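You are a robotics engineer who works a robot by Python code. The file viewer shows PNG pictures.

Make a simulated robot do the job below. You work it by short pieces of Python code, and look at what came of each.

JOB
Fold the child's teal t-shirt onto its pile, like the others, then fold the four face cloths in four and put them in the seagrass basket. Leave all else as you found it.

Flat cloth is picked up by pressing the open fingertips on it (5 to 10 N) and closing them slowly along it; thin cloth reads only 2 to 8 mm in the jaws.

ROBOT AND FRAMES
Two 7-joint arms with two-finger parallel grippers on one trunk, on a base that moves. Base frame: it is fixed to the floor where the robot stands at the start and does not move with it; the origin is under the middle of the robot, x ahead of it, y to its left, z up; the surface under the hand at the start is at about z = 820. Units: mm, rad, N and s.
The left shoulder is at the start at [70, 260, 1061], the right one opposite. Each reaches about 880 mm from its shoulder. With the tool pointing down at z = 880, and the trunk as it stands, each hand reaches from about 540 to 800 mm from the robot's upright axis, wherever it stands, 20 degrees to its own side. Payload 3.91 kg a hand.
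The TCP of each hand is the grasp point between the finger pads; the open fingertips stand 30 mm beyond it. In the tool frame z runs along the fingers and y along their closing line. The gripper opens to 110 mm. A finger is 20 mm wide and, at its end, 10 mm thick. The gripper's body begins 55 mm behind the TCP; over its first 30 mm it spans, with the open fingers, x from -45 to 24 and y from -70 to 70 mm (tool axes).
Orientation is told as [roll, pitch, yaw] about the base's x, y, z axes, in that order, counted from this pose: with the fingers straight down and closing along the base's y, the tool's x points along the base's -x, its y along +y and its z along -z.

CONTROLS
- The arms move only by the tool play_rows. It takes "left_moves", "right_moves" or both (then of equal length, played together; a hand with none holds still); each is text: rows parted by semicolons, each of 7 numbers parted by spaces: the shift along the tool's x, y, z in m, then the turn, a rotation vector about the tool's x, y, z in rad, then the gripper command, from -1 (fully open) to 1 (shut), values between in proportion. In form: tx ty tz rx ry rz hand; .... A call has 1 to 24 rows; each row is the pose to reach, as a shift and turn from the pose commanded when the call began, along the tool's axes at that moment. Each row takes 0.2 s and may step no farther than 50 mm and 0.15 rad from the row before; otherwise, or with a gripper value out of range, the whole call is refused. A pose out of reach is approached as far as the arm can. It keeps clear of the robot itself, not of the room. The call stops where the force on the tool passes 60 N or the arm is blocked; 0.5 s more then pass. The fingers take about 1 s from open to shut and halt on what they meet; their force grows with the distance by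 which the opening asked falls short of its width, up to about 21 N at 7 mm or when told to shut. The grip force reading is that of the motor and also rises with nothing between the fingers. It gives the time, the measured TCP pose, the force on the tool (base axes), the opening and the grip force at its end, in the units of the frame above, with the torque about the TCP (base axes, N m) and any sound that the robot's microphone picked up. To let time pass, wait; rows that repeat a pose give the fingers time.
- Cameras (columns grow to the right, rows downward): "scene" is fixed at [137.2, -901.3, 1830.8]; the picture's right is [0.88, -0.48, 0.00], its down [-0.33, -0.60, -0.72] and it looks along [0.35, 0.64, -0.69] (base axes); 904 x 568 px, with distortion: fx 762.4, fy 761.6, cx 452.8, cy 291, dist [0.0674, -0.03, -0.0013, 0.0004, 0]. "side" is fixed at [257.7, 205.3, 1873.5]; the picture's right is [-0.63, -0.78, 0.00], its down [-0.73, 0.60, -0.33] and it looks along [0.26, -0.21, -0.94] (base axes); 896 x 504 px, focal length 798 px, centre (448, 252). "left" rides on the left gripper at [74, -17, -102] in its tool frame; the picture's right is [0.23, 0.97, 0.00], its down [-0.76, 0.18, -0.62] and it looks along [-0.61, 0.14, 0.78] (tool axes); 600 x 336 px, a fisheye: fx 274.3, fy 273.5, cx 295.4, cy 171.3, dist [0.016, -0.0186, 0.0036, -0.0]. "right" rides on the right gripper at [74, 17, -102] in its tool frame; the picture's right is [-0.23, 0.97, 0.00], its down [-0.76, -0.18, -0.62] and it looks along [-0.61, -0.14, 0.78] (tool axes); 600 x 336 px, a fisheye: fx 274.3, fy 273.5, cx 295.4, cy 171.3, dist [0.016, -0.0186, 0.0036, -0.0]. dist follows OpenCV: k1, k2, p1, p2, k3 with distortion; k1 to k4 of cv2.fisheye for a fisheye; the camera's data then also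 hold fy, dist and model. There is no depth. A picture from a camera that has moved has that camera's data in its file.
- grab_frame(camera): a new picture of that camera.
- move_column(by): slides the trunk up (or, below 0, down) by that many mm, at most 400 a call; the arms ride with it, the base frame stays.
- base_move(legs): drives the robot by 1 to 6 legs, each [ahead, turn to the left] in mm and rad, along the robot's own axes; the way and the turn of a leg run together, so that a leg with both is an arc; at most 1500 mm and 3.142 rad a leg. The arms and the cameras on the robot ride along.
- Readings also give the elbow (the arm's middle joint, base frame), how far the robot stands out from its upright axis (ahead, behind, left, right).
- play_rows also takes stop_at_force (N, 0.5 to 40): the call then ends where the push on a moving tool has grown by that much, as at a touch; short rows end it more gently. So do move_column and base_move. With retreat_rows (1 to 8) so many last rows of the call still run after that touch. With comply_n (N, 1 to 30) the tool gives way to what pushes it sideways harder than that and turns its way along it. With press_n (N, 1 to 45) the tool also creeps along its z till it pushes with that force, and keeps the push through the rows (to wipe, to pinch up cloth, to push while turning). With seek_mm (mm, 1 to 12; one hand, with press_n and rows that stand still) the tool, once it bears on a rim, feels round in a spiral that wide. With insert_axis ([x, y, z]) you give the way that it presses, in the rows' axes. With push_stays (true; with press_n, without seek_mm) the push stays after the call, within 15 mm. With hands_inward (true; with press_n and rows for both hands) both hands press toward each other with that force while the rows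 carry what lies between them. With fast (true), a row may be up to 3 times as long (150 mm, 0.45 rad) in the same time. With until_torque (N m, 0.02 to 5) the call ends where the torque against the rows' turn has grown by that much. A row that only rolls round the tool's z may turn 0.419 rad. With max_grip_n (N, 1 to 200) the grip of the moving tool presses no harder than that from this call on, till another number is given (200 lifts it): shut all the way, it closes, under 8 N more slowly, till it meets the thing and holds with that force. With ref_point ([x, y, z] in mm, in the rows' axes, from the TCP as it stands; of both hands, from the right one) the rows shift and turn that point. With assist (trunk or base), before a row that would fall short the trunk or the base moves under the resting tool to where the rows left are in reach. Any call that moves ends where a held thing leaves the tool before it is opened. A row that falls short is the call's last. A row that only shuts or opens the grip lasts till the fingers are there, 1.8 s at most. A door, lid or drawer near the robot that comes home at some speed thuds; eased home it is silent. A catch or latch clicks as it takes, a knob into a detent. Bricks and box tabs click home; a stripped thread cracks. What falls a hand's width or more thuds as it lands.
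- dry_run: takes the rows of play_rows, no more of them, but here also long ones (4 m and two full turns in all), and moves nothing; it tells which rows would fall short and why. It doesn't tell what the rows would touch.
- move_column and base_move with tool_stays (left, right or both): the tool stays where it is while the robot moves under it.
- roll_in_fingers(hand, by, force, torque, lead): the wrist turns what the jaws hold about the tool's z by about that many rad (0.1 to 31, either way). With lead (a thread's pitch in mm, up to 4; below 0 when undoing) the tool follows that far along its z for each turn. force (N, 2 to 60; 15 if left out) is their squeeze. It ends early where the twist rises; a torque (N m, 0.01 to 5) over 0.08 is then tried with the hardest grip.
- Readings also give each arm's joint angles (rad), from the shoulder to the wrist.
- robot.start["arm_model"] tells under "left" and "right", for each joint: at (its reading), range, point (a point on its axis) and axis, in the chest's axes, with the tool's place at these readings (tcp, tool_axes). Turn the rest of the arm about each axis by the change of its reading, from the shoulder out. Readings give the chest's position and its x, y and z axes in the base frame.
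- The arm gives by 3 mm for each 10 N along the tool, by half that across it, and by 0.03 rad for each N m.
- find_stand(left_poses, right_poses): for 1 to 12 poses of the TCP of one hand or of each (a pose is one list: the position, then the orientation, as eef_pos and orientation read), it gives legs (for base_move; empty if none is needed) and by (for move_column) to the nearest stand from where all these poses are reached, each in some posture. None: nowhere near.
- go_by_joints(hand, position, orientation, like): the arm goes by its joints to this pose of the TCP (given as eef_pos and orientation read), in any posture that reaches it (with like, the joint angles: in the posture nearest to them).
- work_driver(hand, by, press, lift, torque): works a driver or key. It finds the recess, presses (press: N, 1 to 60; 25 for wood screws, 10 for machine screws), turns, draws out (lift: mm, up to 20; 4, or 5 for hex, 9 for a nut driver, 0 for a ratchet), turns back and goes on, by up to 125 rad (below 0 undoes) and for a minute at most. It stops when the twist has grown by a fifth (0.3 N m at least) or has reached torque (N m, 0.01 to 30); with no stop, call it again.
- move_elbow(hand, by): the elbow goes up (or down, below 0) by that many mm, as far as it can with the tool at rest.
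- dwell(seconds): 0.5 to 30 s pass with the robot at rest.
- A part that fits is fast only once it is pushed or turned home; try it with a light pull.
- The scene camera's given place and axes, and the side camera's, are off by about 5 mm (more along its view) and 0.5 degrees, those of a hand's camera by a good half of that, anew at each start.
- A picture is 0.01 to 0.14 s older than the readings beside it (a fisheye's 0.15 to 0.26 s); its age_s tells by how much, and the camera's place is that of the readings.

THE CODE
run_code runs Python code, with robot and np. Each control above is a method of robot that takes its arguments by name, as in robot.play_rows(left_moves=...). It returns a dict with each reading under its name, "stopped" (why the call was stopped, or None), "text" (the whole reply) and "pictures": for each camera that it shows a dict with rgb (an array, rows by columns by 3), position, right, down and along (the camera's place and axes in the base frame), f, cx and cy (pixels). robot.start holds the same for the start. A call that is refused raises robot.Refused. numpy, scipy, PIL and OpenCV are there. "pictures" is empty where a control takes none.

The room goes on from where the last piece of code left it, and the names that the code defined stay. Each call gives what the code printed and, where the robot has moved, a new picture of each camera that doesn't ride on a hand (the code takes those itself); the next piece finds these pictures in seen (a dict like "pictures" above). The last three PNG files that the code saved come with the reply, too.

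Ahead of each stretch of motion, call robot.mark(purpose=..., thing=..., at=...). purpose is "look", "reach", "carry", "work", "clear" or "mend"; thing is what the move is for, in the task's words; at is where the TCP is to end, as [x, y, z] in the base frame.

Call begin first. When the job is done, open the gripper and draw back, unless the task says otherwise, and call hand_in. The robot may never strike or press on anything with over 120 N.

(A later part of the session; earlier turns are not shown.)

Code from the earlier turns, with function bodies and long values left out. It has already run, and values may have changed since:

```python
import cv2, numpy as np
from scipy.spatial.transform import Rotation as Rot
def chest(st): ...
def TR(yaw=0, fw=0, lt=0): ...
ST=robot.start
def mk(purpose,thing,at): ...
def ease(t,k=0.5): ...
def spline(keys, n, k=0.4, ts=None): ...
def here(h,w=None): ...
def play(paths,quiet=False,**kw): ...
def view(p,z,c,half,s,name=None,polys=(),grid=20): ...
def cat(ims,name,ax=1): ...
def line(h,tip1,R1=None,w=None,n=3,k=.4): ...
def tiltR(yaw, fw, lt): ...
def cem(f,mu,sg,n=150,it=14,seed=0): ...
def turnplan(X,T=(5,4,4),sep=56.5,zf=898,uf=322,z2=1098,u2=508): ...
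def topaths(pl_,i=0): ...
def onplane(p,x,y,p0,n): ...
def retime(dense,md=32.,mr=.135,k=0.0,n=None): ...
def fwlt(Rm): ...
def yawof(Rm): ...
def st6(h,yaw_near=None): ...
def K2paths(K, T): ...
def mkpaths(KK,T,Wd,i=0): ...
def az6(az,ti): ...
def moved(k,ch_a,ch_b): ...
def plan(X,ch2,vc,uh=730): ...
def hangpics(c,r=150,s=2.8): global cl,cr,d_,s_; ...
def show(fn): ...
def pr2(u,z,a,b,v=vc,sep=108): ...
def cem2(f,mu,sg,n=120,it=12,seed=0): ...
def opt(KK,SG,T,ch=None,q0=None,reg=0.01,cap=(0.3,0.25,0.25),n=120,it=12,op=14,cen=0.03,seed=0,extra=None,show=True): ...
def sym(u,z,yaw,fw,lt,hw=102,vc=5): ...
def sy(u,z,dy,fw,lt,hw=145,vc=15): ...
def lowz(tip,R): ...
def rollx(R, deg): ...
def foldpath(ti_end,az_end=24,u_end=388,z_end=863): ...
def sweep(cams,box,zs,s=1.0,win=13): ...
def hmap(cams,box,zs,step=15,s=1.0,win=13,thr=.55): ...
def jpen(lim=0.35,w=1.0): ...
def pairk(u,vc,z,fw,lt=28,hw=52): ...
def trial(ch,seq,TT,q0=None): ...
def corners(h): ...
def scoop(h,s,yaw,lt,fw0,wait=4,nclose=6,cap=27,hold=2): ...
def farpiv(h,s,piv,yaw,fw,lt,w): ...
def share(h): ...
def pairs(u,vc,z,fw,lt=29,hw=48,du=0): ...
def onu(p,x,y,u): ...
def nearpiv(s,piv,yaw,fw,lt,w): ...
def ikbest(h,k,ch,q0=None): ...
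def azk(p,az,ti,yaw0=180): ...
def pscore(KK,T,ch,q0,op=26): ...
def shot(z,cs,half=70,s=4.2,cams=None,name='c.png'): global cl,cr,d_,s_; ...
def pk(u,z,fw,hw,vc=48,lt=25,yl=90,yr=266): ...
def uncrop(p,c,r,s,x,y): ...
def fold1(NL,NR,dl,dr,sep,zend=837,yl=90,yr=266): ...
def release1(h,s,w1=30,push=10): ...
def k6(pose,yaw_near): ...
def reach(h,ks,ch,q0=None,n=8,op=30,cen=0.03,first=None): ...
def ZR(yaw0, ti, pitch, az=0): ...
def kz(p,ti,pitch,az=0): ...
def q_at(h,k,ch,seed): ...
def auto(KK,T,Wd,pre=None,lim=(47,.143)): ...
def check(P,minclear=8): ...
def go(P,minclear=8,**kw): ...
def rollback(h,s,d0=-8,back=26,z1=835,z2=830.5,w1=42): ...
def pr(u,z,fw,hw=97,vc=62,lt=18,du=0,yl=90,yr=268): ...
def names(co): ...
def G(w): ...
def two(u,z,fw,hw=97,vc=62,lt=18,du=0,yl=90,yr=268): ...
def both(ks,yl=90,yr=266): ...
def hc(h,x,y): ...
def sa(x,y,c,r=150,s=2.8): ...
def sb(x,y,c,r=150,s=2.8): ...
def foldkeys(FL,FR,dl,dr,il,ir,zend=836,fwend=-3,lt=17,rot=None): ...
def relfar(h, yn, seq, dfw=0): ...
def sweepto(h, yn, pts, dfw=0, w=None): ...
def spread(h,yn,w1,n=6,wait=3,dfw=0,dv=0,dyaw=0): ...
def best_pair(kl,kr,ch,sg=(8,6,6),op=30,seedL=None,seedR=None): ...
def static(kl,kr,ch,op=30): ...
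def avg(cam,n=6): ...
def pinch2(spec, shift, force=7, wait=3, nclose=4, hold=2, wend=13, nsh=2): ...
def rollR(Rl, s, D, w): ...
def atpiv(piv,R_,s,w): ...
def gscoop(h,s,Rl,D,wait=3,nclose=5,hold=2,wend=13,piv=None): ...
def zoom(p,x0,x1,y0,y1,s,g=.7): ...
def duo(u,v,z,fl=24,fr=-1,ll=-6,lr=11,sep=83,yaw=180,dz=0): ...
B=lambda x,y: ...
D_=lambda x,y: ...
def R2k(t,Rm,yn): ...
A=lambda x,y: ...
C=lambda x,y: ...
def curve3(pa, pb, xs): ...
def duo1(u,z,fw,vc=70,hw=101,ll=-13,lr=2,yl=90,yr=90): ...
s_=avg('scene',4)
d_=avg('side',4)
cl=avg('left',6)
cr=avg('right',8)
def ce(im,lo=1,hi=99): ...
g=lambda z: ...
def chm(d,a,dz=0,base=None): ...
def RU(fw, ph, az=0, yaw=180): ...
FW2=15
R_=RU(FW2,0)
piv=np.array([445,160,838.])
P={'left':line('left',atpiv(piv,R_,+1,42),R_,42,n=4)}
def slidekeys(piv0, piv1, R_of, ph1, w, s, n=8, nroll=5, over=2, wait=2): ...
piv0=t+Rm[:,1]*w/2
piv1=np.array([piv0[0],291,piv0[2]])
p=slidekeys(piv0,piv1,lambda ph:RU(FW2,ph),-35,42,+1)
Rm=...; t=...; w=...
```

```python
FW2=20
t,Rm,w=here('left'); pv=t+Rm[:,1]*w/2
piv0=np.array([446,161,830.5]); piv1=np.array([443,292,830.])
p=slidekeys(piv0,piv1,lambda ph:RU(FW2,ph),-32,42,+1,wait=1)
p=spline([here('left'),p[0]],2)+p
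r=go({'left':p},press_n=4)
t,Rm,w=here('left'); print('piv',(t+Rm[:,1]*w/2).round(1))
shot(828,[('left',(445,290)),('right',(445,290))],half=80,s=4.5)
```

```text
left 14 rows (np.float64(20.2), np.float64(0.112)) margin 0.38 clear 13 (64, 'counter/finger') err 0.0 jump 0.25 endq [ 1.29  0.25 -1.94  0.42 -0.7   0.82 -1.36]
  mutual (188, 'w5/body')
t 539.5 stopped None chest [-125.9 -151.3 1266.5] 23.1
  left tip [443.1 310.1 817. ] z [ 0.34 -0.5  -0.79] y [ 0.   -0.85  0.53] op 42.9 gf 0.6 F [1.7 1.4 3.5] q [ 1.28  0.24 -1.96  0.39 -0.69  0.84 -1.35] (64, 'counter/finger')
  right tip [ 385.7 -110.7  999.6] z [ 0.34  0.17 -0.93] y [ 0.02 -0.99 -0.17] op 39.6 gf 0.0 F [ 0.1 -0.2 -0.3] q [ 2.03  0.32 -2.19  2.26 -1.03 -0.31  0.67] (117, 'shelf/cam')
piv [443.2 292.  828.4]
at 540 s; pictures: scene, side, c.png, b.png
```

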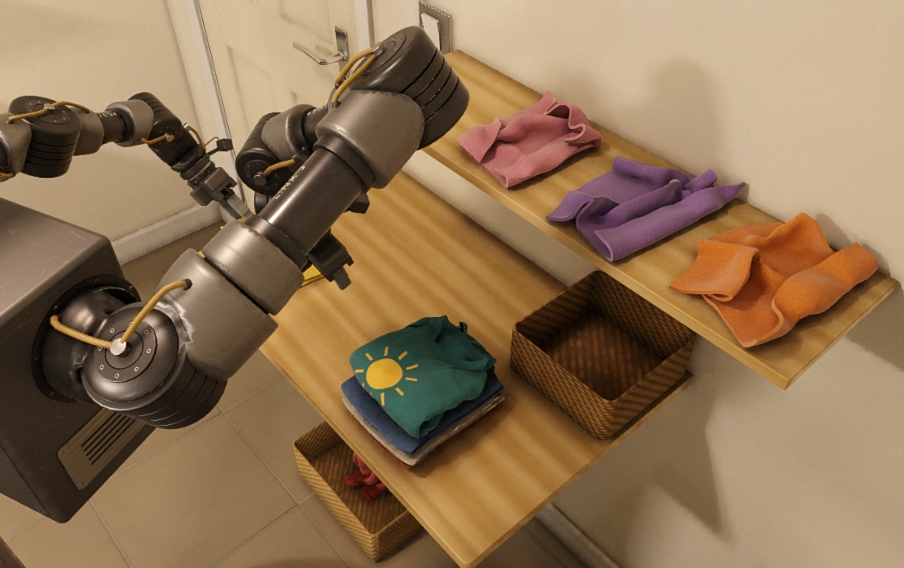

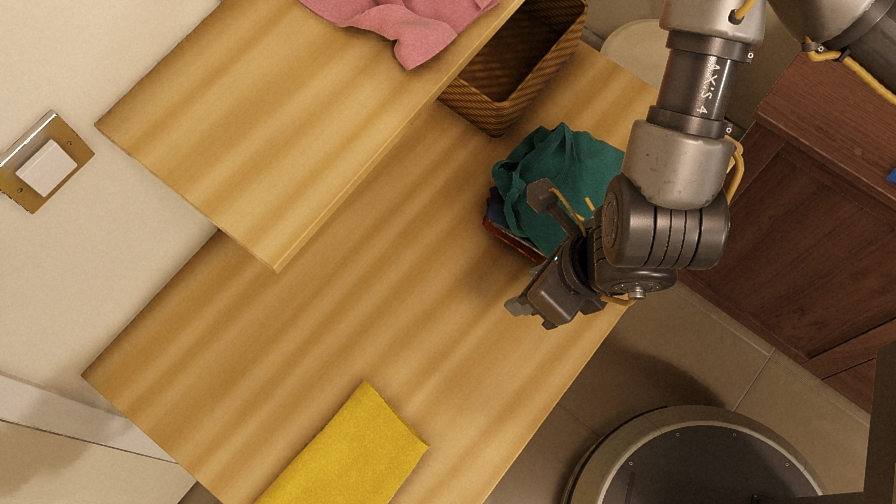

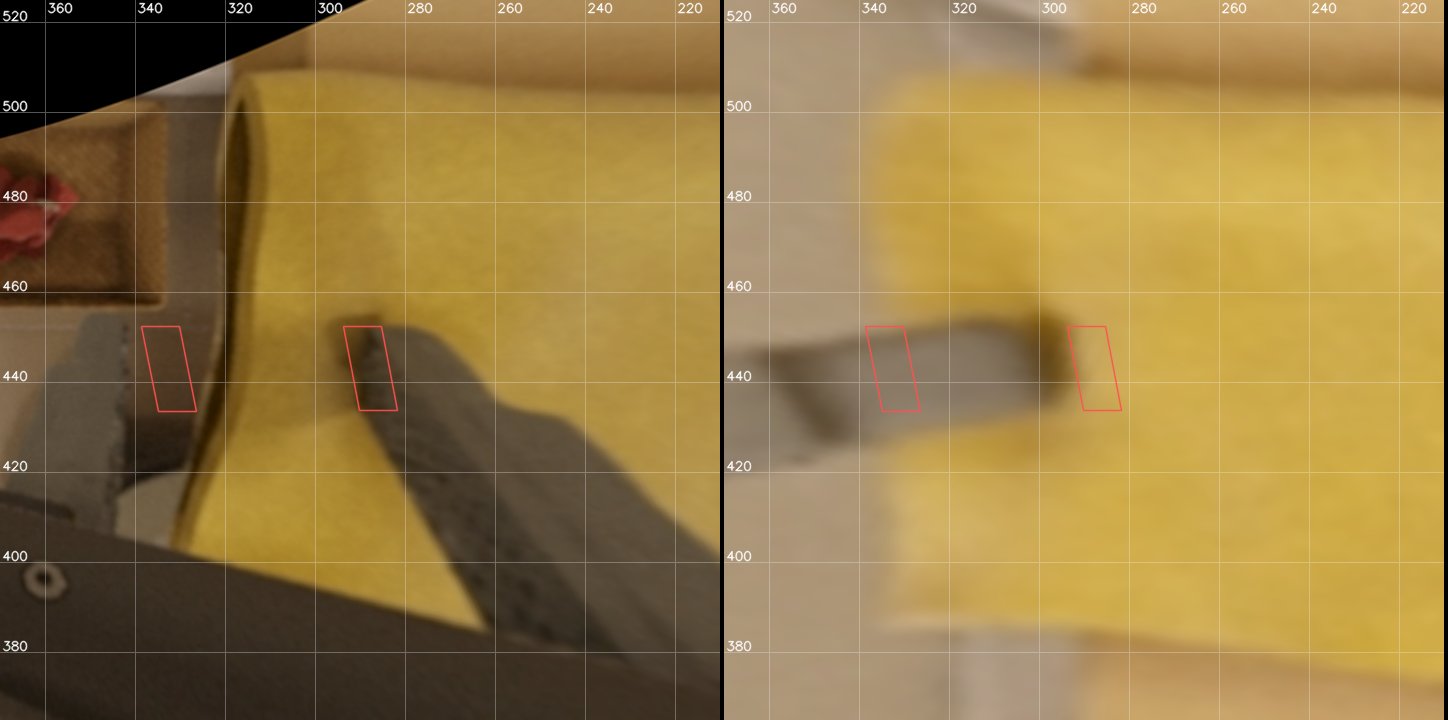

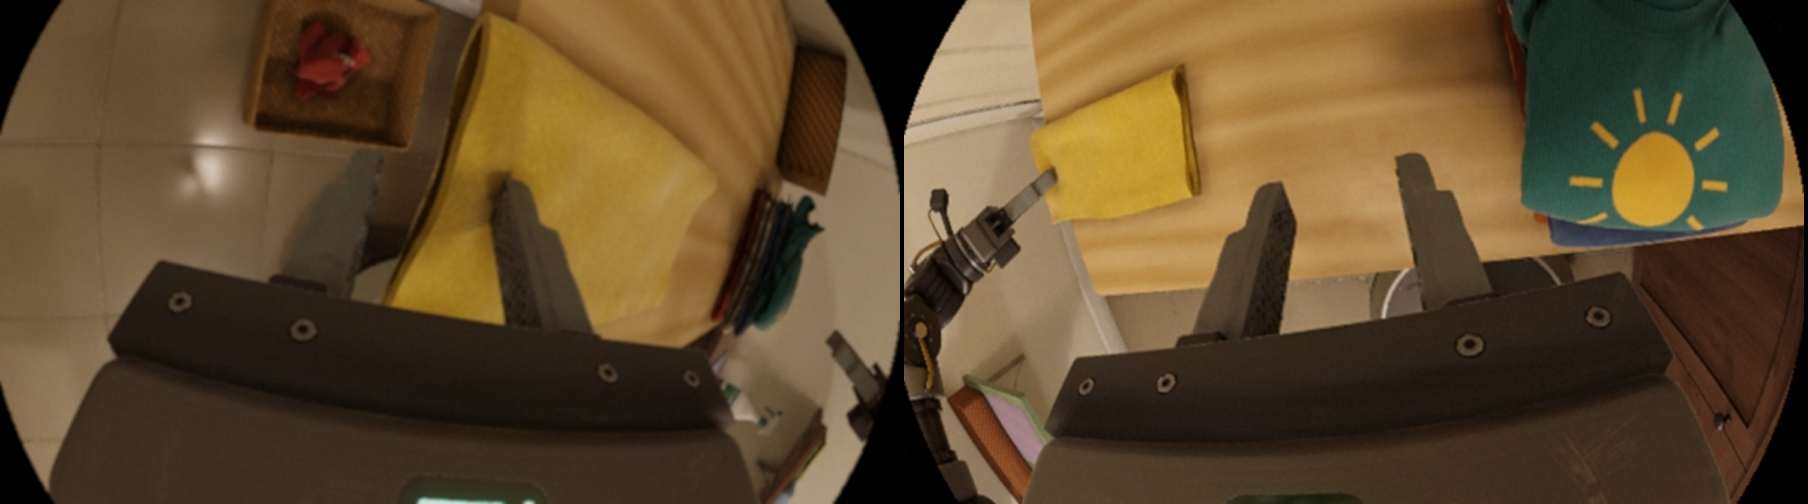

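```python
def edgeclose(h,s,out,n=4,hold=2,wend=15,rise=2.5):
    # the finger on side s stays; 'out' is the level direction off the edge
    t,Rm,w0=here(h); pv=t+Rm[:,1]*s*w0/2; out=np.array(out,float); p=[]
    for i,w in enumerate(np.linspace(w0,wend,n+1)[1:]):
        a=max(0,(i+1-(n-2))/2); p.append((atpiv(pv+a*(out*1.0+[0,0,rise*.5]),Rm,s,w),Rm,w))
    return p+[(atpiv(pv+out*2+[0,0,rise],Rm,s,wend-7),Rm,0)]*(1+hold)
mk('reach','yellow face cloth',[433,312,852])
r=play({'left':edgeclose('left',+1,(0,1,0),hold=1)})
shot(828,[('left',(445,290)),('right',(445,290))],half=80,s=4.5)
cat([view(d_,828,(440,150),130,3),view(cr,828,(440,150),130,3)],'a.png')
```

```text
t 540.8 stopped None chest [-125.9 -151.1 1266.4] 23.1
  left tip [443.7 298.3 828. ] z [ 0.34 -0.5  -0.8 ] y [ 0.01 -0.85  0.53] op 6.6 gf 7.9 F [0.7 2.  2.1] q [ 1.3   0.29 -1.85  0.52 -0.77  0.72 -1.38] (65, 'counter/finger')
  right tip [ 385.7 -110.5  999.5] z [ 0.34  0.17 -0.93] y [ 0.02 -0.99 -0.17] op 39.6 gf 0.0 F [ 0.2 -0.1 -0.1] q [ 2.03  0.32 -2.19  2.26 -1.03 -0.31  0.67] (116, 'shelf/cam')
at 541 s; pictures: scene, side, c.png, b.png, a.png
```

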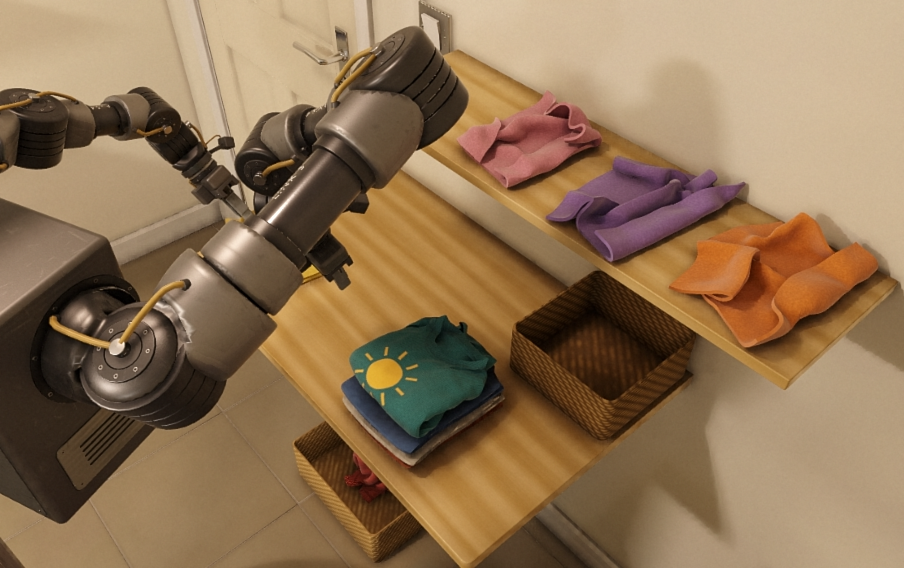

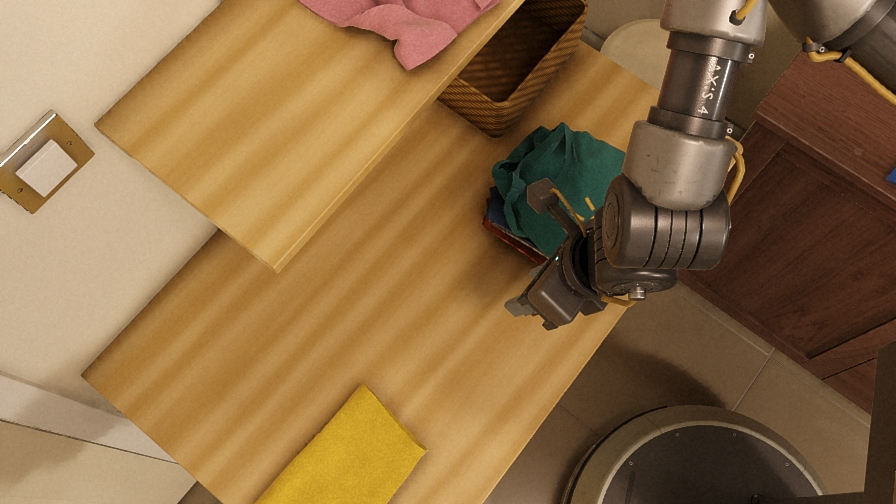

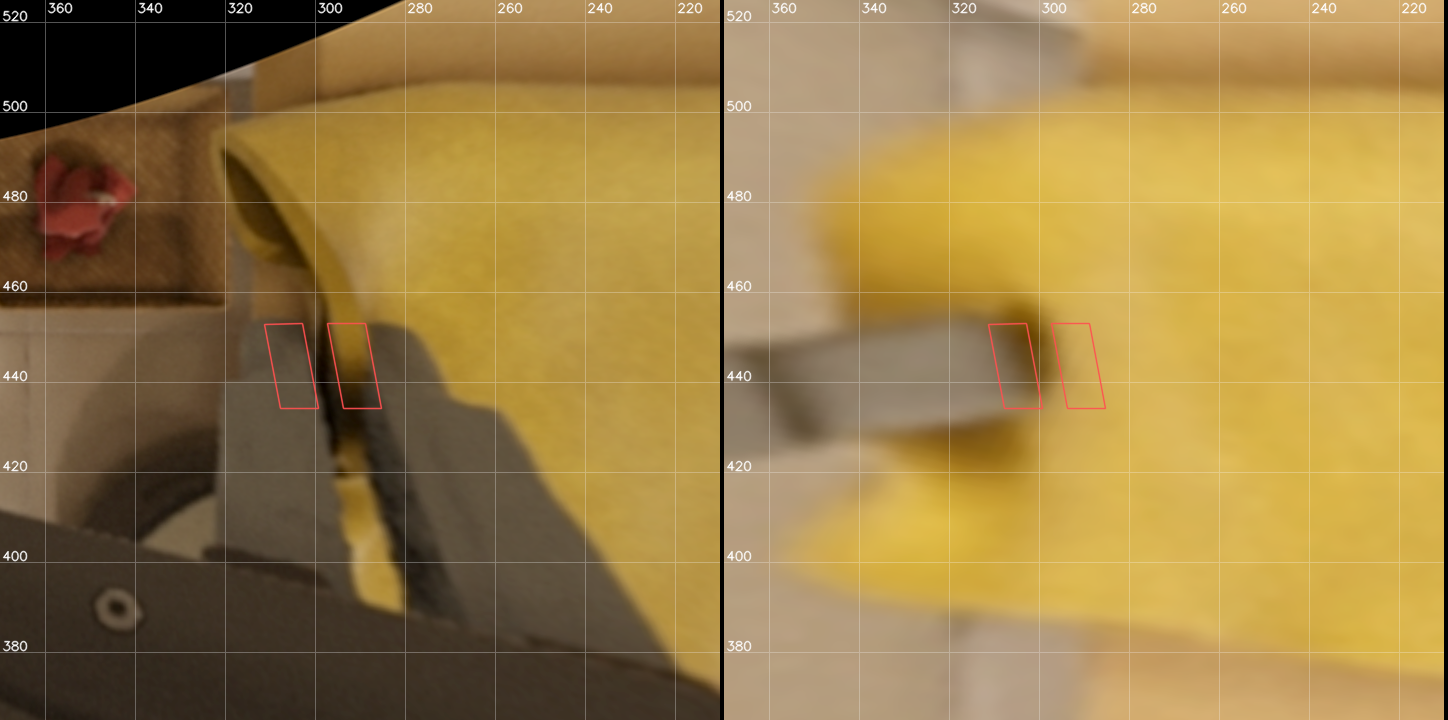

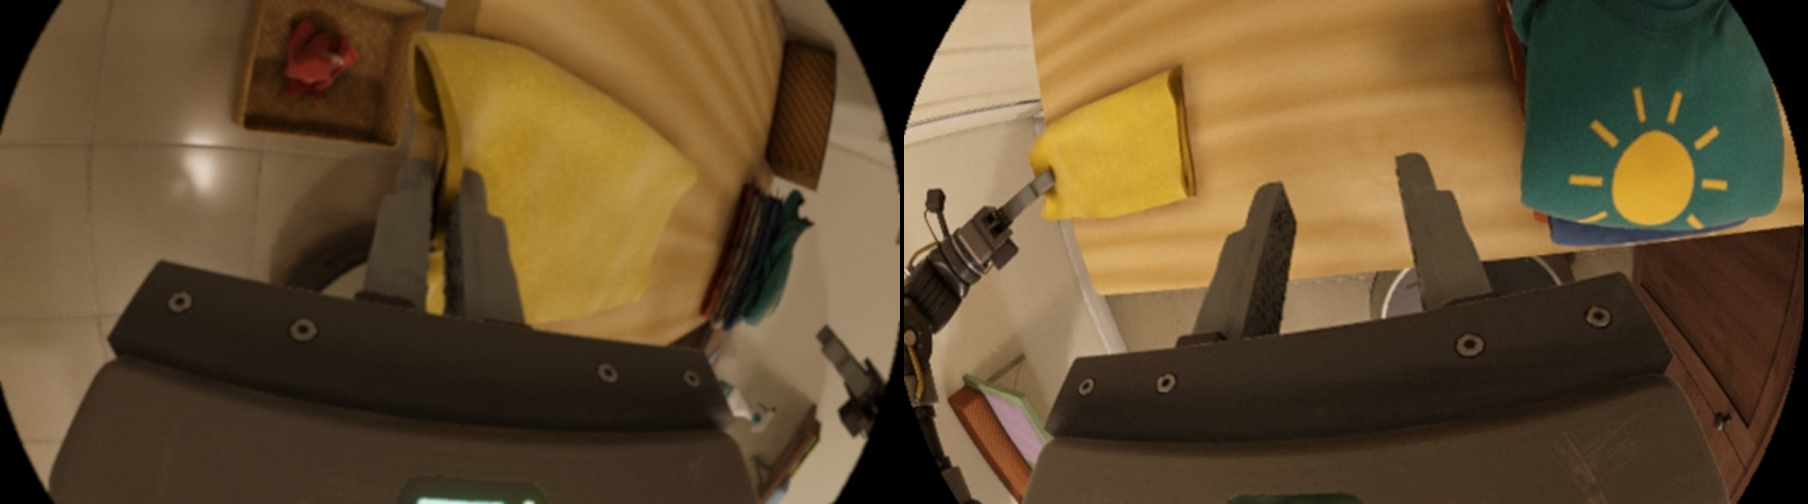

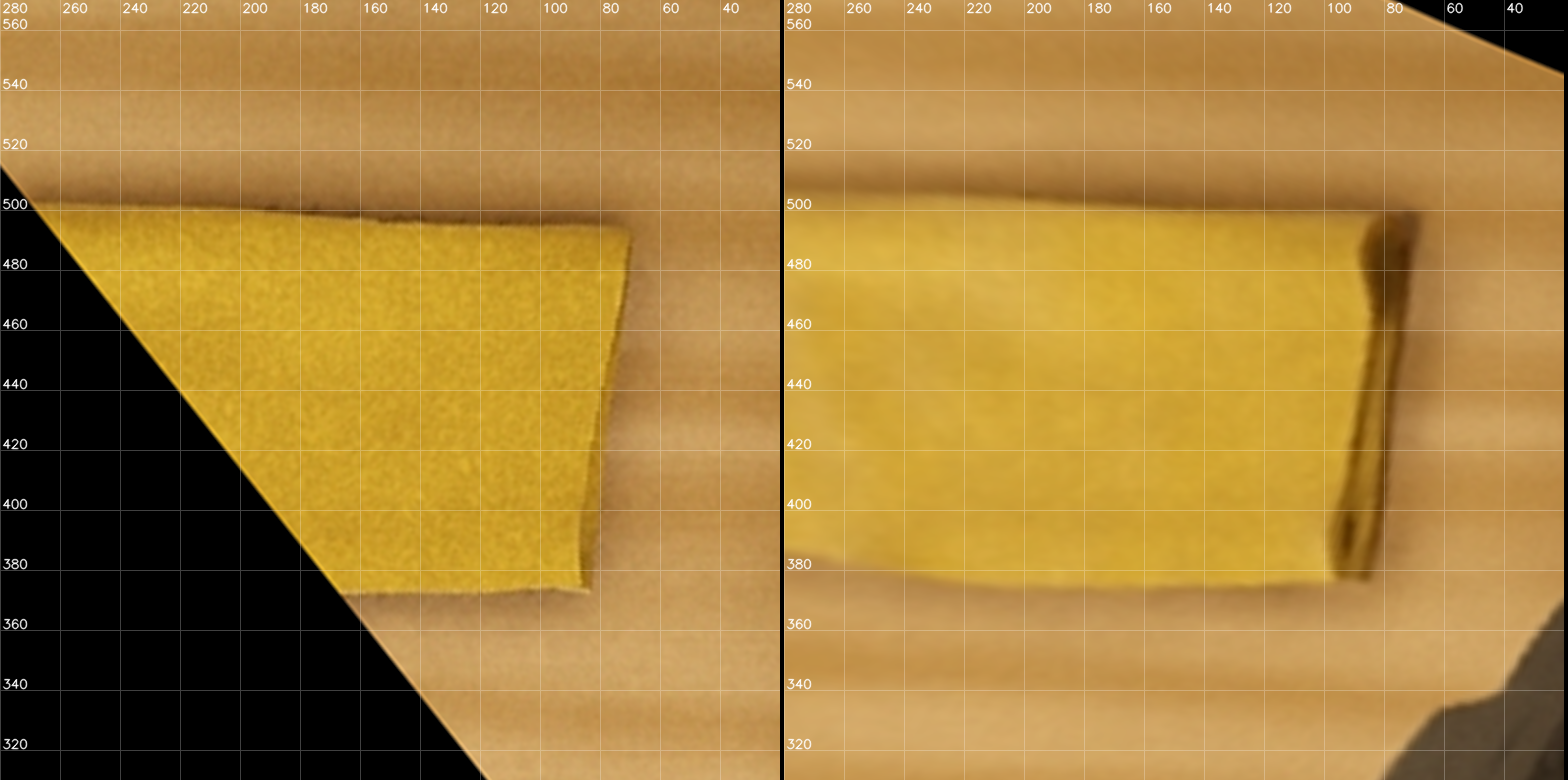

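```python
def rukeys(h,ks,n,fw=None,az=0,w=0,k=.4):
    # ks: (u,v,z,roll[,az]) with the pitch in the jaws' plane kept
    fw=FW2 if fw is None else fw
    return spline([here(h,w)]+[(np.array(q[:3],float),RU(fw,q[3],q[4] if len(q)>4 else az),w) for q in ks],n,k)
mk('work','yellow face cloth',[425,90,868])
p=rukeys('left',[(443,288,862,-28),(442,256,905,-17),(440,208,925,-2)],8)
r=go({'left':p})
s_=avg('scene',2); d_=avg('side',2); cl=avg('left',3); cr=avg('right',4)
cat([zoom(cl,150,500,0,260,2.8),zoom(cr,60,300,0,180,4)],'b.png')
cat([view(d_,828,(440,150),130,3),view(cr,828,(440,150),130,3)],'a.png')
```

```text
left 8 rows (np.float64(26.0), np.float64(0.085)) margin 0.37 clear 0 (76, 'counter/finger') err 0.0 jump 0.17 endq [ 1.52  0.31 -1.71  1.33 -1.1  -0.18 -0.97]
  mutual (216, 'body/body')
t 543.1 stopped None chest [-125.8 -151.  1266.4] 23.1
  left tip [439.5 207.  924.1] z [ 0.34 -0.03 -0.94] y [ 0.   -1.    0.03] op 4.9 gf 21.5 F [0.3 0.4 0.3] q [ 1.53  0.3  -1.73  1.33 -1.1  -0.18 -0.96] (160, 'counter/finger')
  right tip [ 385.9 -110.5  999.5] z [ 0.34  0.17 -0.93] y [ 0.02 -0.99 -0.17] op 39.6 gf 0.1 F [ 0.2 -0.1  0. ] q [ 2.03  0.32 -2.19  2.26 -1.03 -0.31  0.67] (116, 'shelf/cam')
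at 543 s; pictures: scene, side, b.png, a.png
```

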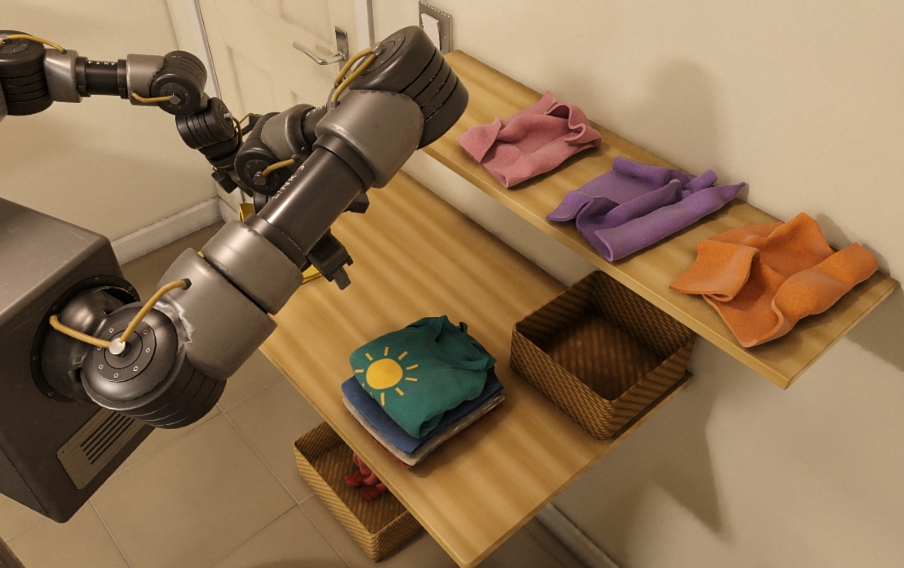

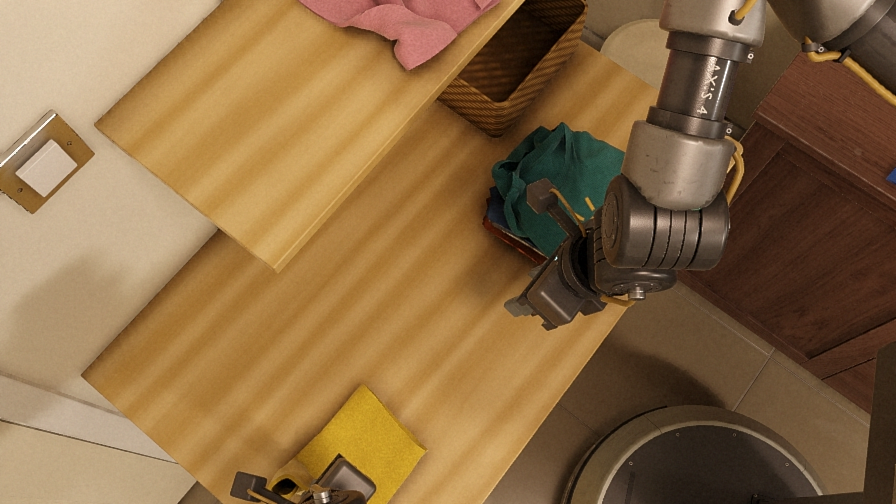

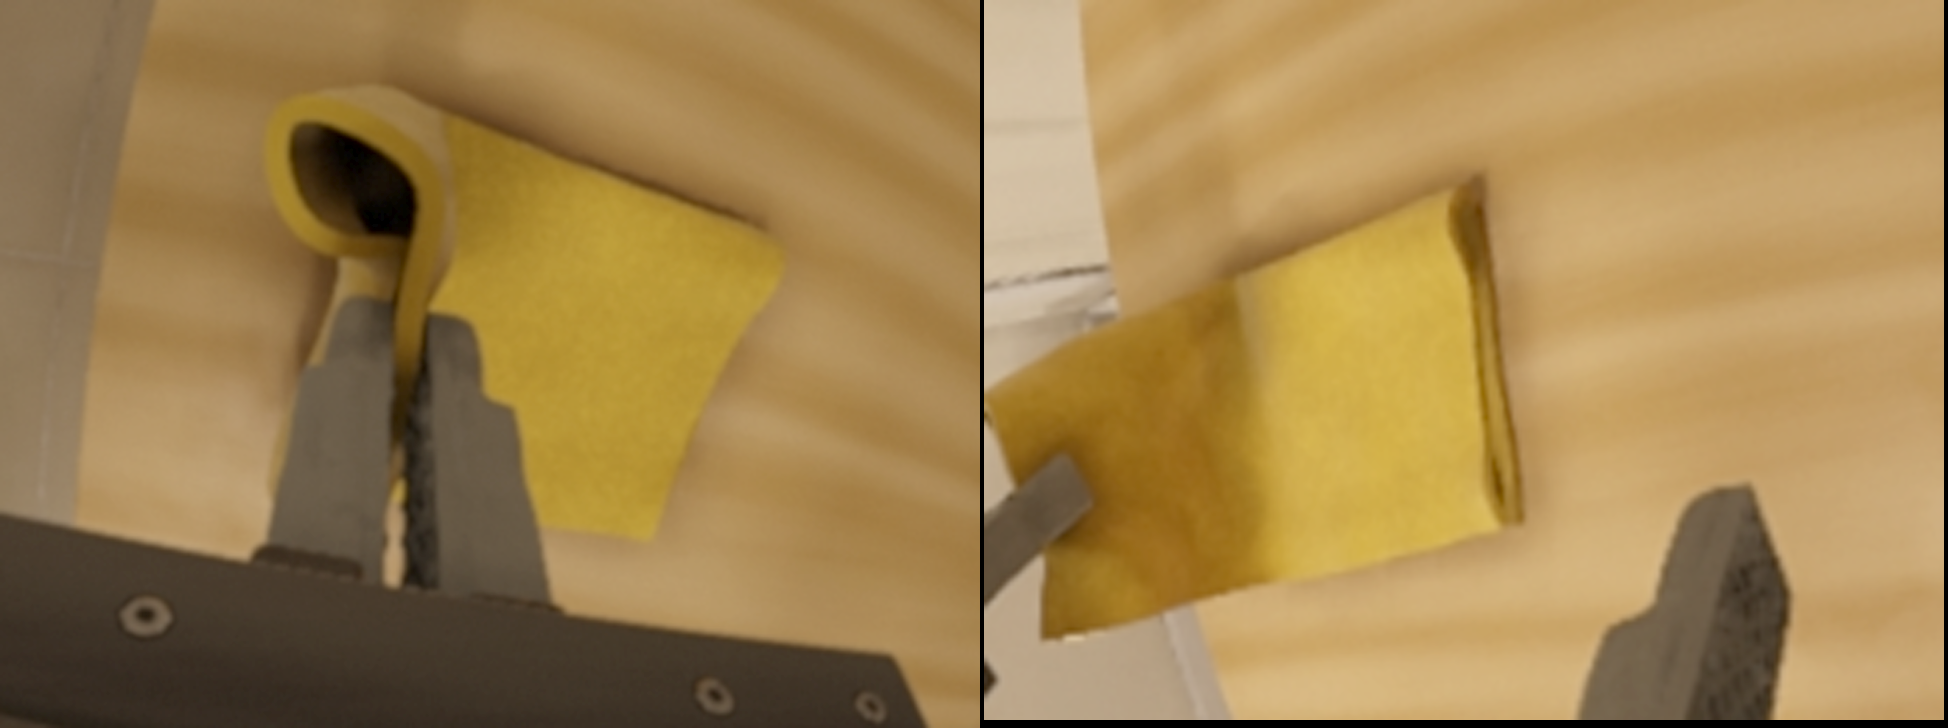

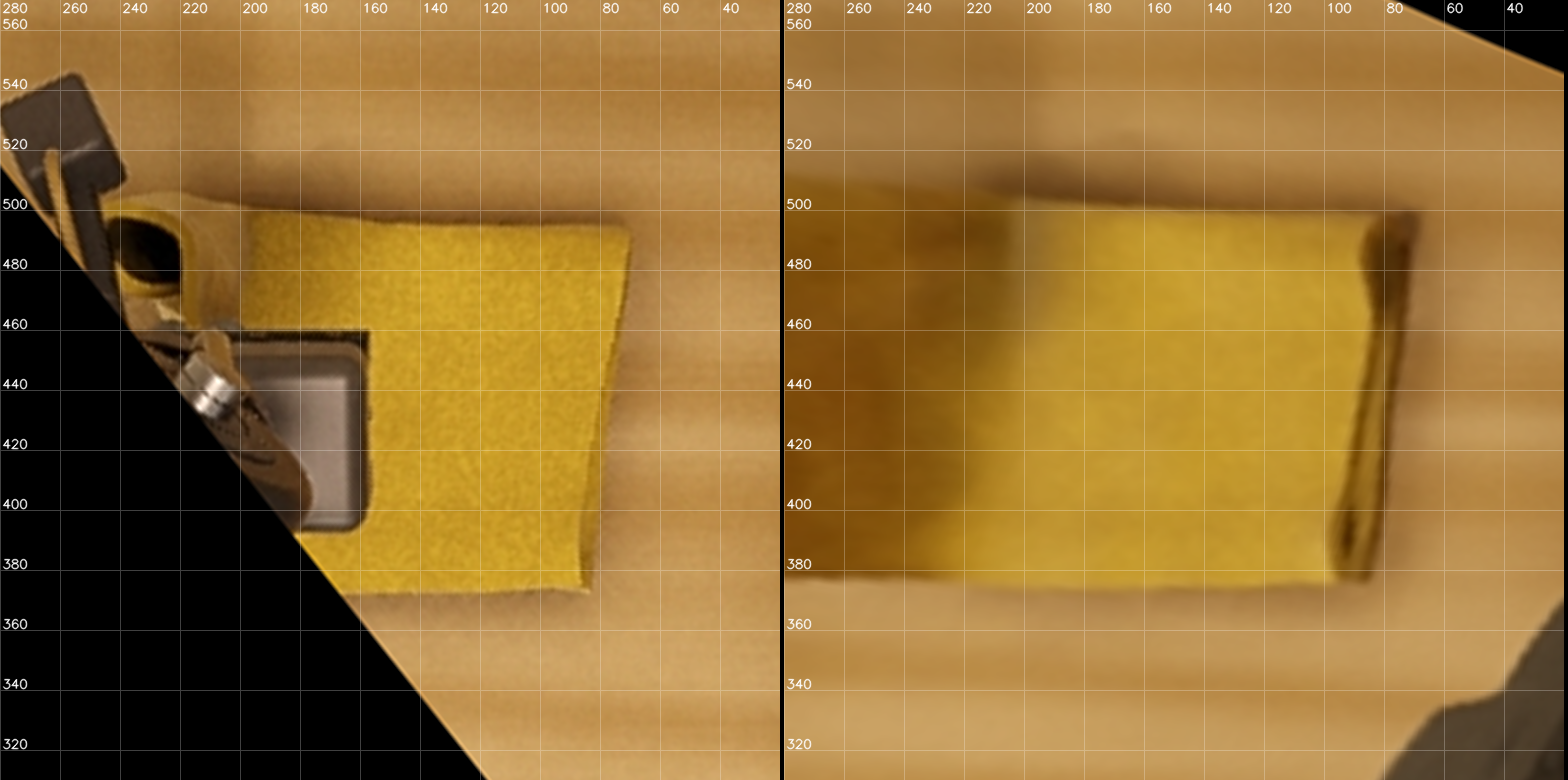

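```python
p=rukeys('left',[(437,160,912,14,-3),(434,122,881,28,-6),(433,101,848,35,-7)],8)
r=go({'left':p})
s_=avg('scene',2); d_=avg('side',2); cl=avg('left',3); cr=avg('right',4)
cat([zoom(cl,100,500,0,260,2.4),zoom(cr,100,340,0,180,4)],'b.png')
cat([view(d_,832,(440,150),110,3.5),view(cr,832,(440,150),110,3.5)],'a.png')
```

```text
left 8 rows (np.float64(23.4), np.float64(0.098)) margin 0.1 clear 7 (52, 'counter/body') err 0.0 jump 0.09 endq [ 1.43 -0.3  -2.1   1.09 -1.33 -0.55 -0.7 ]
  mutual (-28, 'w5/body')
Traceback (most recent call last):
  File "code298", line 3, in <module>
    r=go({'left':p})
  File "code196", line 26, in go
    assert check(P,minclear),'check failed'
           ~~~~~^^^^^^^^^^^^
AssertionError: check failed
at 543 s; pictures: none, as the robot has not moved
```

```python
pl=rukeys('left',[(437,160,912,13,-3),(434,122,881,25,-6),(433,101,848,31,-7)],12)
for kr in ([360,-200,1030,255,22,12],[350,-230,1020,260,25,15],[330,-190,1000,265,25,25]):
    pr=spline([here('right'),(np.array(kr[:3],float),tiltR(*kr[3:]),50)],12,.2)
    print(kr,check({'left':pl,'right':pr}))
# the right hand at the packet and at the front edge
def RV(lt,ph,az=0):
    # closing line along u, fingers pitched lt to the left in the jaws' plane, rolled ph toward the wall
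    return RU(lt,-ph,az,yaw=270)
print(RV(20,35).round(2),R2k(np.zeros(3),RV(20,35),270))
for lt in (10,20,30):
    ks=[list(R2k(np.array(t,float),RV(lt,ph),270)) for t,ph in (((380,135,842),0),((258,100,836),10),((258,100,822),38))]
    print(lt,reach('right',ks,chest(ST),op=50,n=12))
```

```text
left 12 rows (np.float64(15.6), np.float64(0.061)) margin 0.15 clear 11 (58, 'counter/body') err 0.0 jump 0.06 endq [ 1.45 -0.25 -2.08  1.14 -1.29 -0.52 -0.7 ]
  right 12 rows (np.float64(9.0), np.float64(0.12)) margin 0.01 clear 0 (118, 'shelf/cam') err 14.2 jump 0.22 endq [ 2.32  0.38 -2.56  2.5  -0.71 -0.4  -0.7 ]
  mutual (83, 'w5/cam')
[360, -200, 1030, 255, 22, 12] False
  left 12 rows (np.float64(15.6), np.float64(0.061)) margin 0.15 clear 11 (58, 'counter/body') err 0.0 jump 0.06 endq [ 1.45 -0.25 -2.08  1.14 -1.29 -0.52 -0.7 ]
  right 12 rows (np.float64(11.8), np.float64(0.128)) margin 0.01 clear 0 (119, 'shelf/cam') err 41.7 jump 0.37 endq [ 2.25  0.55 -2.56  2.5  -0.74 -0.48 -0.94]
  mutual (98, 'w5/cam')
[350, -230, 1020, 260, 25, 15] False
  left 12 rows (np.float64(15.6), np.float64(0.061)) margin 0.15 clear 11 (58, 'counter/body') err 0.0 jump 0.06 endq [ 1.45 -0.25 -2.08  1.14 -1.29 -0.52 -0.7 ]
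  right 12 rows (np.float64(9.5), np.float64(0.134)) margin 0.01 clear 11 (104, 'pile/finger') err 44.0 jump 0.4 endq [ 2.11  0.57 -2.56  2.5  -0.54 -0.68 -1.15]
  mutual (72, 'w5/cam')
[330, -190, 1000, 265, 25, 25] False
[[-0.2   0.82  0.54]
 [ 0.94 -0.    0.34]
 [ 0.28  0.57 -0.77]] [  0.     0.     0.   276.36  35.    23.96]
10 ([(0.17, 0, (79, 'counter/finger')), (0.14, 0, (78, 'counter/finger')), (0.01, 22, (64, 'counter/finger'))], array([ 1.32, -0.39, -2.1 ,  1.5 , -1.46, -0.79, -0.75]))
20 ([(0.31, 0, (77, 'counter/finger')), (0.25, 0, (76, 'counter/finger')), (0.01, 0, (72, 'counter/finger'))], array([ 1.33, -0.39, -2.16,  1.63, -1.45, -0.93, -0.62]))
30 ([(0.33, 0, (74, 'counter/finger')), (0.34, 0, (73, 'counter/finger')), (0.16, 0, (68, 'counter/finger'))], array([ 1.28, -0.24, -2.14,  1.75, -1.25, -1.17, -0.84]))
at 543 s; pictures: none, as the robot has not moved
```

```python
def RE(pit,ph,az):
    # general: yaw 180+az, pitch in the jaws' plane, roll about the level line in that plane
    return RU(pit,ph,az)
kk=lambda t,R_,yn:list(R2k(np.array(t,float),R_,yn))
for h in ('left','right'):
  for (d,a) in ((0,0),(-80,0),(0,-20),(-60,-25)):
    ch_=chm(d,a)
    for ve in (120,30,-50):
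      for pit in (-15,0,15):
        ks=[kk((435,90,842),RE(18,0,0),180),kk((350,(90+ve)/2-20,842),RE((18+pit)/2,0,-45),135),kk((260,ve,840),RE(pit,5,-90),90),kk((258,ve,822),RE(pit,38,-90),90)]
        r_,q=reach(h,ks,ch_,op=50,n=6)
        m=min(x[0] for x in r_); e=max(x[1] for x in r_)
        if e<1 and m>.15: print(h,d,a,ve,pit,[x[0] for x in r_],q)
```

```text
left 0 0 120 0 [0.38, 0.39, 0.43, 0.36] [ 1.37  0.38 -2.21  2.12 -0.56 -1.11 -2.25]
left 0 0 30 0 [0.38, 0.37, 0.38, 0.31] [ 1.41 -0.07 -2.25  2.06 -1.14 -1.1  -1.41]
left 0 0 30 15 [0.38, 0.4, 0.54, 0.34] [ 1.22  0.41 -2.09  2.09 -0.24 -0.96 -2.66]
left 0 0 -50 15 [0.38, 0.39, 0.4, 0.4] [ 1.29  0.1  -2.16  2.04 -0.44 -1.07 -2.25]
left -80 0 120 -15 [0.27, 0.21, 0.33, 0.25] [ 1.5   0.04 -2.32  1.83 -1.03 -0.94 -1.63]
left -80 0 120 0 [0.27, 0.27, 0.41, 0.34] [ 1.44  0.38 -2.22  1.9  -0.44 -0.86 -2.38]
left -80 0 120 15 [0.27, 0.28, 0.45, 0.25] [ 1.35  0.57 -2.13  1.85 -0.2  -0.52 -2.76]
left -80 0 30 0 [0.27, 0.25, 0.37, 0.34] [ 1.45  0.1  -2.22  1.88 -0.71 -0.94 -1.97]
left -80 0 30 15 [0.27, 0.27, 0.48, 0.42] [ 1.34  0.37 -2.13  1.88 -0.26 -0.71 -2.58]
left -80 0 -50 0 [0.27, 0.23, 0.2, 0.21] [ 1.44 -0.16 -2.2   1.79 -0.93 -0.91 -1.67]
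left -80 0 -50 15 [0.27, 0.26, 0.39, 0.41] [ 1.35  0.14 -2.15  1.85 -0.36 -0.82 -2.36]
left 0 -20 120 0 [0.35, 0.34, 0.32, 0.17] [ 1.27  0.61 -2.22  2.34 -1.08 -1.39 -1.58]
left 0 -20 -50 15 [0.35, 0.35, 0.41, 0.26] [ 1.28  0.25 -2.22  2.25 -0.89 -1.36 -1.58]
left -60 -25 120 0 [0.36, 0.39, 0.36, 0.26] [ 1.19  0.91 -2.11  2.26 -0.29 -1.26 -2.52]
left -60 -25 -50 15 [0.36, 0.4, 0.5, 0.33] [ 1.22  0.52 -2.13  2.18 -0.31 -1.24 -2.29]
at 543 s; pictures: none, as the robot has not moved
```

```python
BK=[[605,-200,948,175,44,6],[676,-314,942,178,55,2],[690,-395,925,180,50,5],[700,-425,888,180,45,5],[705,-440,868,180,40,5]]
for h in ('left','right'):
  for hd in (10,0,-10,-20,-30,-40,-50):
    for d in (0,60):
        ch_=chm(d,hd-23.1)
        r_,q=reach(h,BK,ch_,op=20,n=6)
        print(h,hd,d,[(x[0],x[1],x[2][0]) for x in r_],q)
```

```text
left 10 0 [(0.01, 8, 30), (0.01, 507, -26), (0.01, 254, 30), (0.01, 291, 6), (0.01, 313, -5)] [ 0.59 -0.39 -0.88  1.13  0.53 -0.95  2.99]
left 10 60 [(0.01, 0, 29), (0.01, 333, -26), (0.01, 801, 38), (0.01, 641, -26), (0.01, 1005, 108)] [ 1.97 -0.39 -2.37  0.11 -1.46  0.25  0.86]
left 0 0 [(0.15, 0, 29), (0.01, 376, -35), (0.01, 375, 22), (0.01, 1062, 35), (0.01, 254, 7)] [ 0.7  -0.39 -0.67  1.    0.56 -0.97  2.99]
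left 0 60 [(0.2, 0, 29), (0.01, 30, 32), (0.01, 375, 46), (0.01, 1084, 12), (0.01, 696, -26)] [ 1.33 -0.39  2.56  0.04  1.46  2.    2.99]
left -10 0 [(0.24, 0, 29), (0.01, 0, 34), (0.01, 335, 19), (0.01, 698, -8), (0.01, 538, 8)] [ 0.85 -0.39 -0.35  0.76  0.54 -0.88  2.99]
left -10 60 [(0.11, 0, 29), (0.13, 0, 16), (0.01, 62, 33), (0.01, 517, -48), (0.01, 409, 9)] [ 1.66 -0.39 -2.56  1.05 -0.69 -0.34  0.12]
left -20 0 [(0.14, 0, 29), (0.23, 0, 18), (0.01, 221, -38), (0.01, 549, 19), (0.01, 1164, -26)] [ 0.75 -0.12 -0.84  1.09  0.68 -1.47 -2.99]
left -20 60 [(0.03, 0, 29), (0.07, 0, 11), (0.01, 0, 7), (0.01, 18, 2), (0.01, 521, -6)] [ 1.5  -0.39 -0.69  0.04  0.4  -0.08 -2.41]
left -30 0 [(0.06, 0, 29), (0.14, 0, 10), (0.11, 0, 9), (0.01, 169, 16), (0.01, 743, -48)] [ 0.78 -0.39 -2.29  0.04 -1.44  0.52 -1.36]
left -30 60 [(0.03, 0, 29), (0.08, 0, 12), (0.3, 0, -4), (0.19, 0, 3), (0.1, 0, 12)] [ 1.22 -0.16 -1.09  0.2  -0.43 -0.94 -1.47]
left -40 0 [(0.03, 0, 29), (0.11, 0, 8), (0.35, 0, -4), (0.1, 0, 6), (0.12, 6, 12)] [ 1.11  0.04 -0.73  0.35 -0.   -1.06 -2.  ]
left -40 60 [(0.03, 0, 29), (0.06, 0, 13), (0.22, 0, -7), (0.31, 0, -6), (0.36, 0, -2)] [ 1.45  0.1  -2.18  0.68 -1.03 -0.32 -0.15]
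left -50 0 [(0.03, 0, 29), (0.09, 0, 7), (0.27, 0, -10), (0.35, 0, -6), (0.41, 0, -1)] [ 1.4   0.24 -2.13  0.49 -0.98 -0.26 -0.28]
left -50 60 [(0.01, 0, 29), (0.01, 0, 13), (0.14, 0, -10), (0.25, 0, -8), (0.33, 0, -13)] [ 1.52  0.43 -2.19  1.06 -1.06 -0.44  0.04]
right 10 0 [(0.29, 0, 33), (0.18, 0, 20), (0.18, 0, 12), (0.25, 0, 12), (0.32, 0, 12)] [ 1.5   0.63 -2.2   1.05 -0.37 -0.16 -0.84]
right 10 60 [(0.29, 0, 33), (0.16, 0, 6), (0.15, 0, 2), (0.22, 0, 10), (0.3, 0, 10)] [ 1.54  0.78 -2.21  1.37 -0.36 -0.34 -0.84]
right 0 0 [(0.32, 0, 33), (0.21, 0, 31), (0.21, 0, 20), (0.26, 0, 12), (0.32, 0, 12)] [ 1.44  0.3  -2.21  0.71 -0.38  0.03 -0.86]
right 0 60 [(0.33, 0, 33), (0.19, 0, 15), (0.18, 0, 6), (0.23, 0, 11), (0.3, 0, 10)] [ 1.52  0.47 -2.22  1.16 -0.38 -0.24 -0.8 ]
right -10 0 [(0.2, 0, 33), (0.19, 0, 34), (0.25, 0, 29), (0.29, 0, 12), (0.01, 94, 0)] [ 1.47  0.01 -2.56  0.58 -0.2   0.2  -0.53]
right -10 60 [(0.22, 0, 33), (0.23, 0, 26), (0.22, 0, 15), (0.26, 0, 12), (0.31, 0, 12)] [ 1.47  0.14 -2.22  0.84 -0.4  -0.06 -0.83]
right -20 0 [(0.01, 0, 33), (0.01, 0, 34), (0.01, 35, 29), (0.01, 437, 25), (0.01, 1025, 204)] [ 1.34 -0.39 -0.81  1.29  0.73  2.   -2.99]
right -20 60 [(0.01, 0, 33), (0.01, 0, 34), (0.21, 0, 29), (0.23, 0, 12), (0.01, 65, 5)] [ 1.4  -0.23 -2.56  0.43 -0.27  0.25 -0.6 ]
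right -30 0 [(0.01, 131, 38), (0.01, 772, 37), (0.01, 71, 37), (0.01, 750, 345), (0.01, 276, -2)] [ 1.39 -0.38 -2.56  0.32 -0.19  0.51 -0.41]
right -30 60 [(0.01, 134, 37), (0.01, 233, 21), (0.01, 77, 23), (0.01, 133, 7), (0.01, 562, 1)] [ 0.85 -0.38 -0.35  0.74 -0.13 -0.96 -2.99]
right -40 0 [(0.01, 390, 100), (0.01, 452, -22), (0.01, 759, 50), (0.01, 423, 39), (0.01, 1191, 71)] [ 0.22 -0.39  0.71  0.04 -1.46  0.71 -2.99]
right -40 60 [(0.01, 390, -4), (0.01, 389, -15), (0.01, 993, 43), (0.01, 705, 0), (0.01, 904, 50)] [ 1.18 -0.39 -0.33  0.04 -0.09 -0.44  2.99]
right -50 0 [(0.01, 651, -5), (0.01, 455, 93), (0.01, 755, 93), (0.01, 1014, -13), (0.01, 923, 249)] [ 1.37 -0.39  2.56  0.04 -1.46  2.   -2.75]
right -50 60 [(0.01, 605, -26), (0.01, 1039, 332), (0.01, 956, 334), (0.01, 848, -8), (0.01, 597, -26)] [ 1.   -0.39  2.56  0.04  0.96  0.88  0.83]
at 543 s; pictures: none, as the robot has not moved
```

```python
pl=rukeys('left',[(437,160,912,13,-3),(434,122,881,25,-6),(433,101,848,31,-7)],8)
for kr in ([420,-170,990,215,25,25],[410,-160,975,220,25,30],[400,-150,965,225,25,35],[430,-150,950,225,25,35]):
    pr=spline([here('right'),(np.array(kr[:3],float),tiltR(*kr[3:]),50)],8,.2)
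    print(kr,check({'left':pl,'right':pr}))
for (d,a) in ((0,0),(-60,0)):
 for lt in (30,40):
  for ve in (135,60):
    ks=[list(R2k(np.array(t,float),RV(lt,ph),270)) for t,ph in (((380,135,842),0),((258,ve,836),5),((258,ve,822),38))]
    print(d,lt,ve,reach('right',ks,chm(d,a),op=50,n=12))
```

```text
left 8 rows (np.float64(23.1), np.float64(0.091)) margin 0.16 clear 7 (58, 'counter/body') err 0.0 jump 0.09 endq [ 1.44 -0.25 -2.06  1.14 -1.3  -0.54 -0.71]
  right 8 rows (np.float64(10.3), np.float64(0.086)) margin 0.15 clear 7 (100, 'shelf/cam') err 0.0 jump 0.16 endq [ 1.91  0.78 -2.18  2.36 -0.85 -0.59 -0.39]
  mutual (82, 'w5/body')
[420, -170, 990, 215, 25, 25] True
  left 8 rows (np.float64(23.1), np.float64(0.091)) margin 0.16 clear 7 (58, 'counter/body') err 0.0 jump 0.09 endq [ 1.44 -0.25 -2.06  1.14 -1.3  -0.54 -0.71]
  right 8 rows (np.float64(9.5), np.float64(0.099)) margin 0.14 clear 7 (93, 'pile/body') err 0.0 jump 0.21 endq [ 1.8   0.84 -2.14  2.36 -0.73 -0.66 -0.61]
  mutual (84, 'w5/body')
[410, -160, 975, 220, 25, 30] True
  left 8 rows (np.float64(23.1), np.float64(0.091)) margin 0.16 clear 7 (58, 'counter/body') err 0.0 jump 0.09 endq [ 1.44 -0.25 -2.06  1.14 -1.3  -0.54 -0.71]
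  right 8 rows (np.float64(9.0), np.float64(0.113)) margin 0.13 clear 7 (77, 'pile/body') err 0.0 jump 0.26 endq [ 1.68  0.91 -2.08  2.36 -0.61 -0.69 -0.85]
  mutual (83, 'w6/finger')
[400, -150, 965, 225, 25, 35] True
  left 8 rows (np.float64(23.1), np.float64(0.091)) margin 0.16 clear 7 (58, 'counter/body') err 0.0 jump 0.09 endq [ 1.44 -0.25 -2.06  1.14 -1.3  -0.54 -0.71]
  right 8 rows (np.float64(11.8), np.float64(0.113)) margin 0.2 clear 7 (62, 'pile/body') err 0.0 jump 0.27 endq [ 1.67  0.92 -2.11  2.25 -0.51 -0.62 -0.97]
  mutual (90, 'w6/finger')
[430, -150, 950, 225, 25, 35] True
0 30 135 ([(0.34, 0, (74, 'counter/finger')), (0.34, 0, (71, 'counter/finger')), (0.11, 0, (68, 'counter/finger'))], array([ 1.3 , -0.29, -2.13,  1.64, -1.12, -1.11, -0.98]))
0 30 60 ([(0.33, 0, (74, 'counter/finger')), (0.34, 0, (71, 'counter/finger')), (0.01, 0, (68, 'counter/finger'))], array([ 1.28, -0.23, -2.19,  1.86, -1.45, -1.22, -0.57]))
0 40 135 ([(0.33, 0, (64, 'counter/body')), (0.36, 0, (61, 'counter/body')), (0.29, 0, (56, 'counter/body'))], array([ 1.29, -0.11, -2.25,  1.76, -0.32, -1.23, -1.66]))
0 40 60 ([(0.34, 0, (64, 'counter/body')), (0.36, 0, (61, 'counter/body')), (0.03, 0, (56, 'counter/body'))], array([ 1.32, -0.02, -2.53,  1.97,  0.38, -1.35, -2.12]))
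-60 30 135 ([(0.3, 0, (74, 'counter/finger')), (0.31, 0, (71, 'counter/finger')), (0.17, 0, (68, 'counter/finger'))], array([ 1.37, -0.24, -2.18,  1.53, -0.81, -0.98, -1.26]))
-60 30 60 ([(0.3, 0, (74, 'counter/finger')), (0.31, 0, (71, 'counter/finger')), (0.32, 0, (68, 'counter/finger'))], array([ 1.36, -0.08, -2.19,  1.78, -0.87, -1.14, -1.2 ]))
-60 40 135 ([(0.33, 0, (64, 'counter/body')), (0.34, 0, (61, 'counter/body')), (0.3, 0, (56, 'counter/body'))], array([ 1.33, -0.09, -2.27,  1.62, -0.23, -1.05, -1.74]))
-60 40 60 ([(0.33, 0, (64, 'counter/body')), (0.34, 0, (61, 'counter/body')), (0.2, 0, (56, 'counter/body'))], array([ 1.32,  0.09, -2.36,  1.85,  0.12, -1.16, -2.05]))
at 543 s; pictures: none, as the robot has not moved
```

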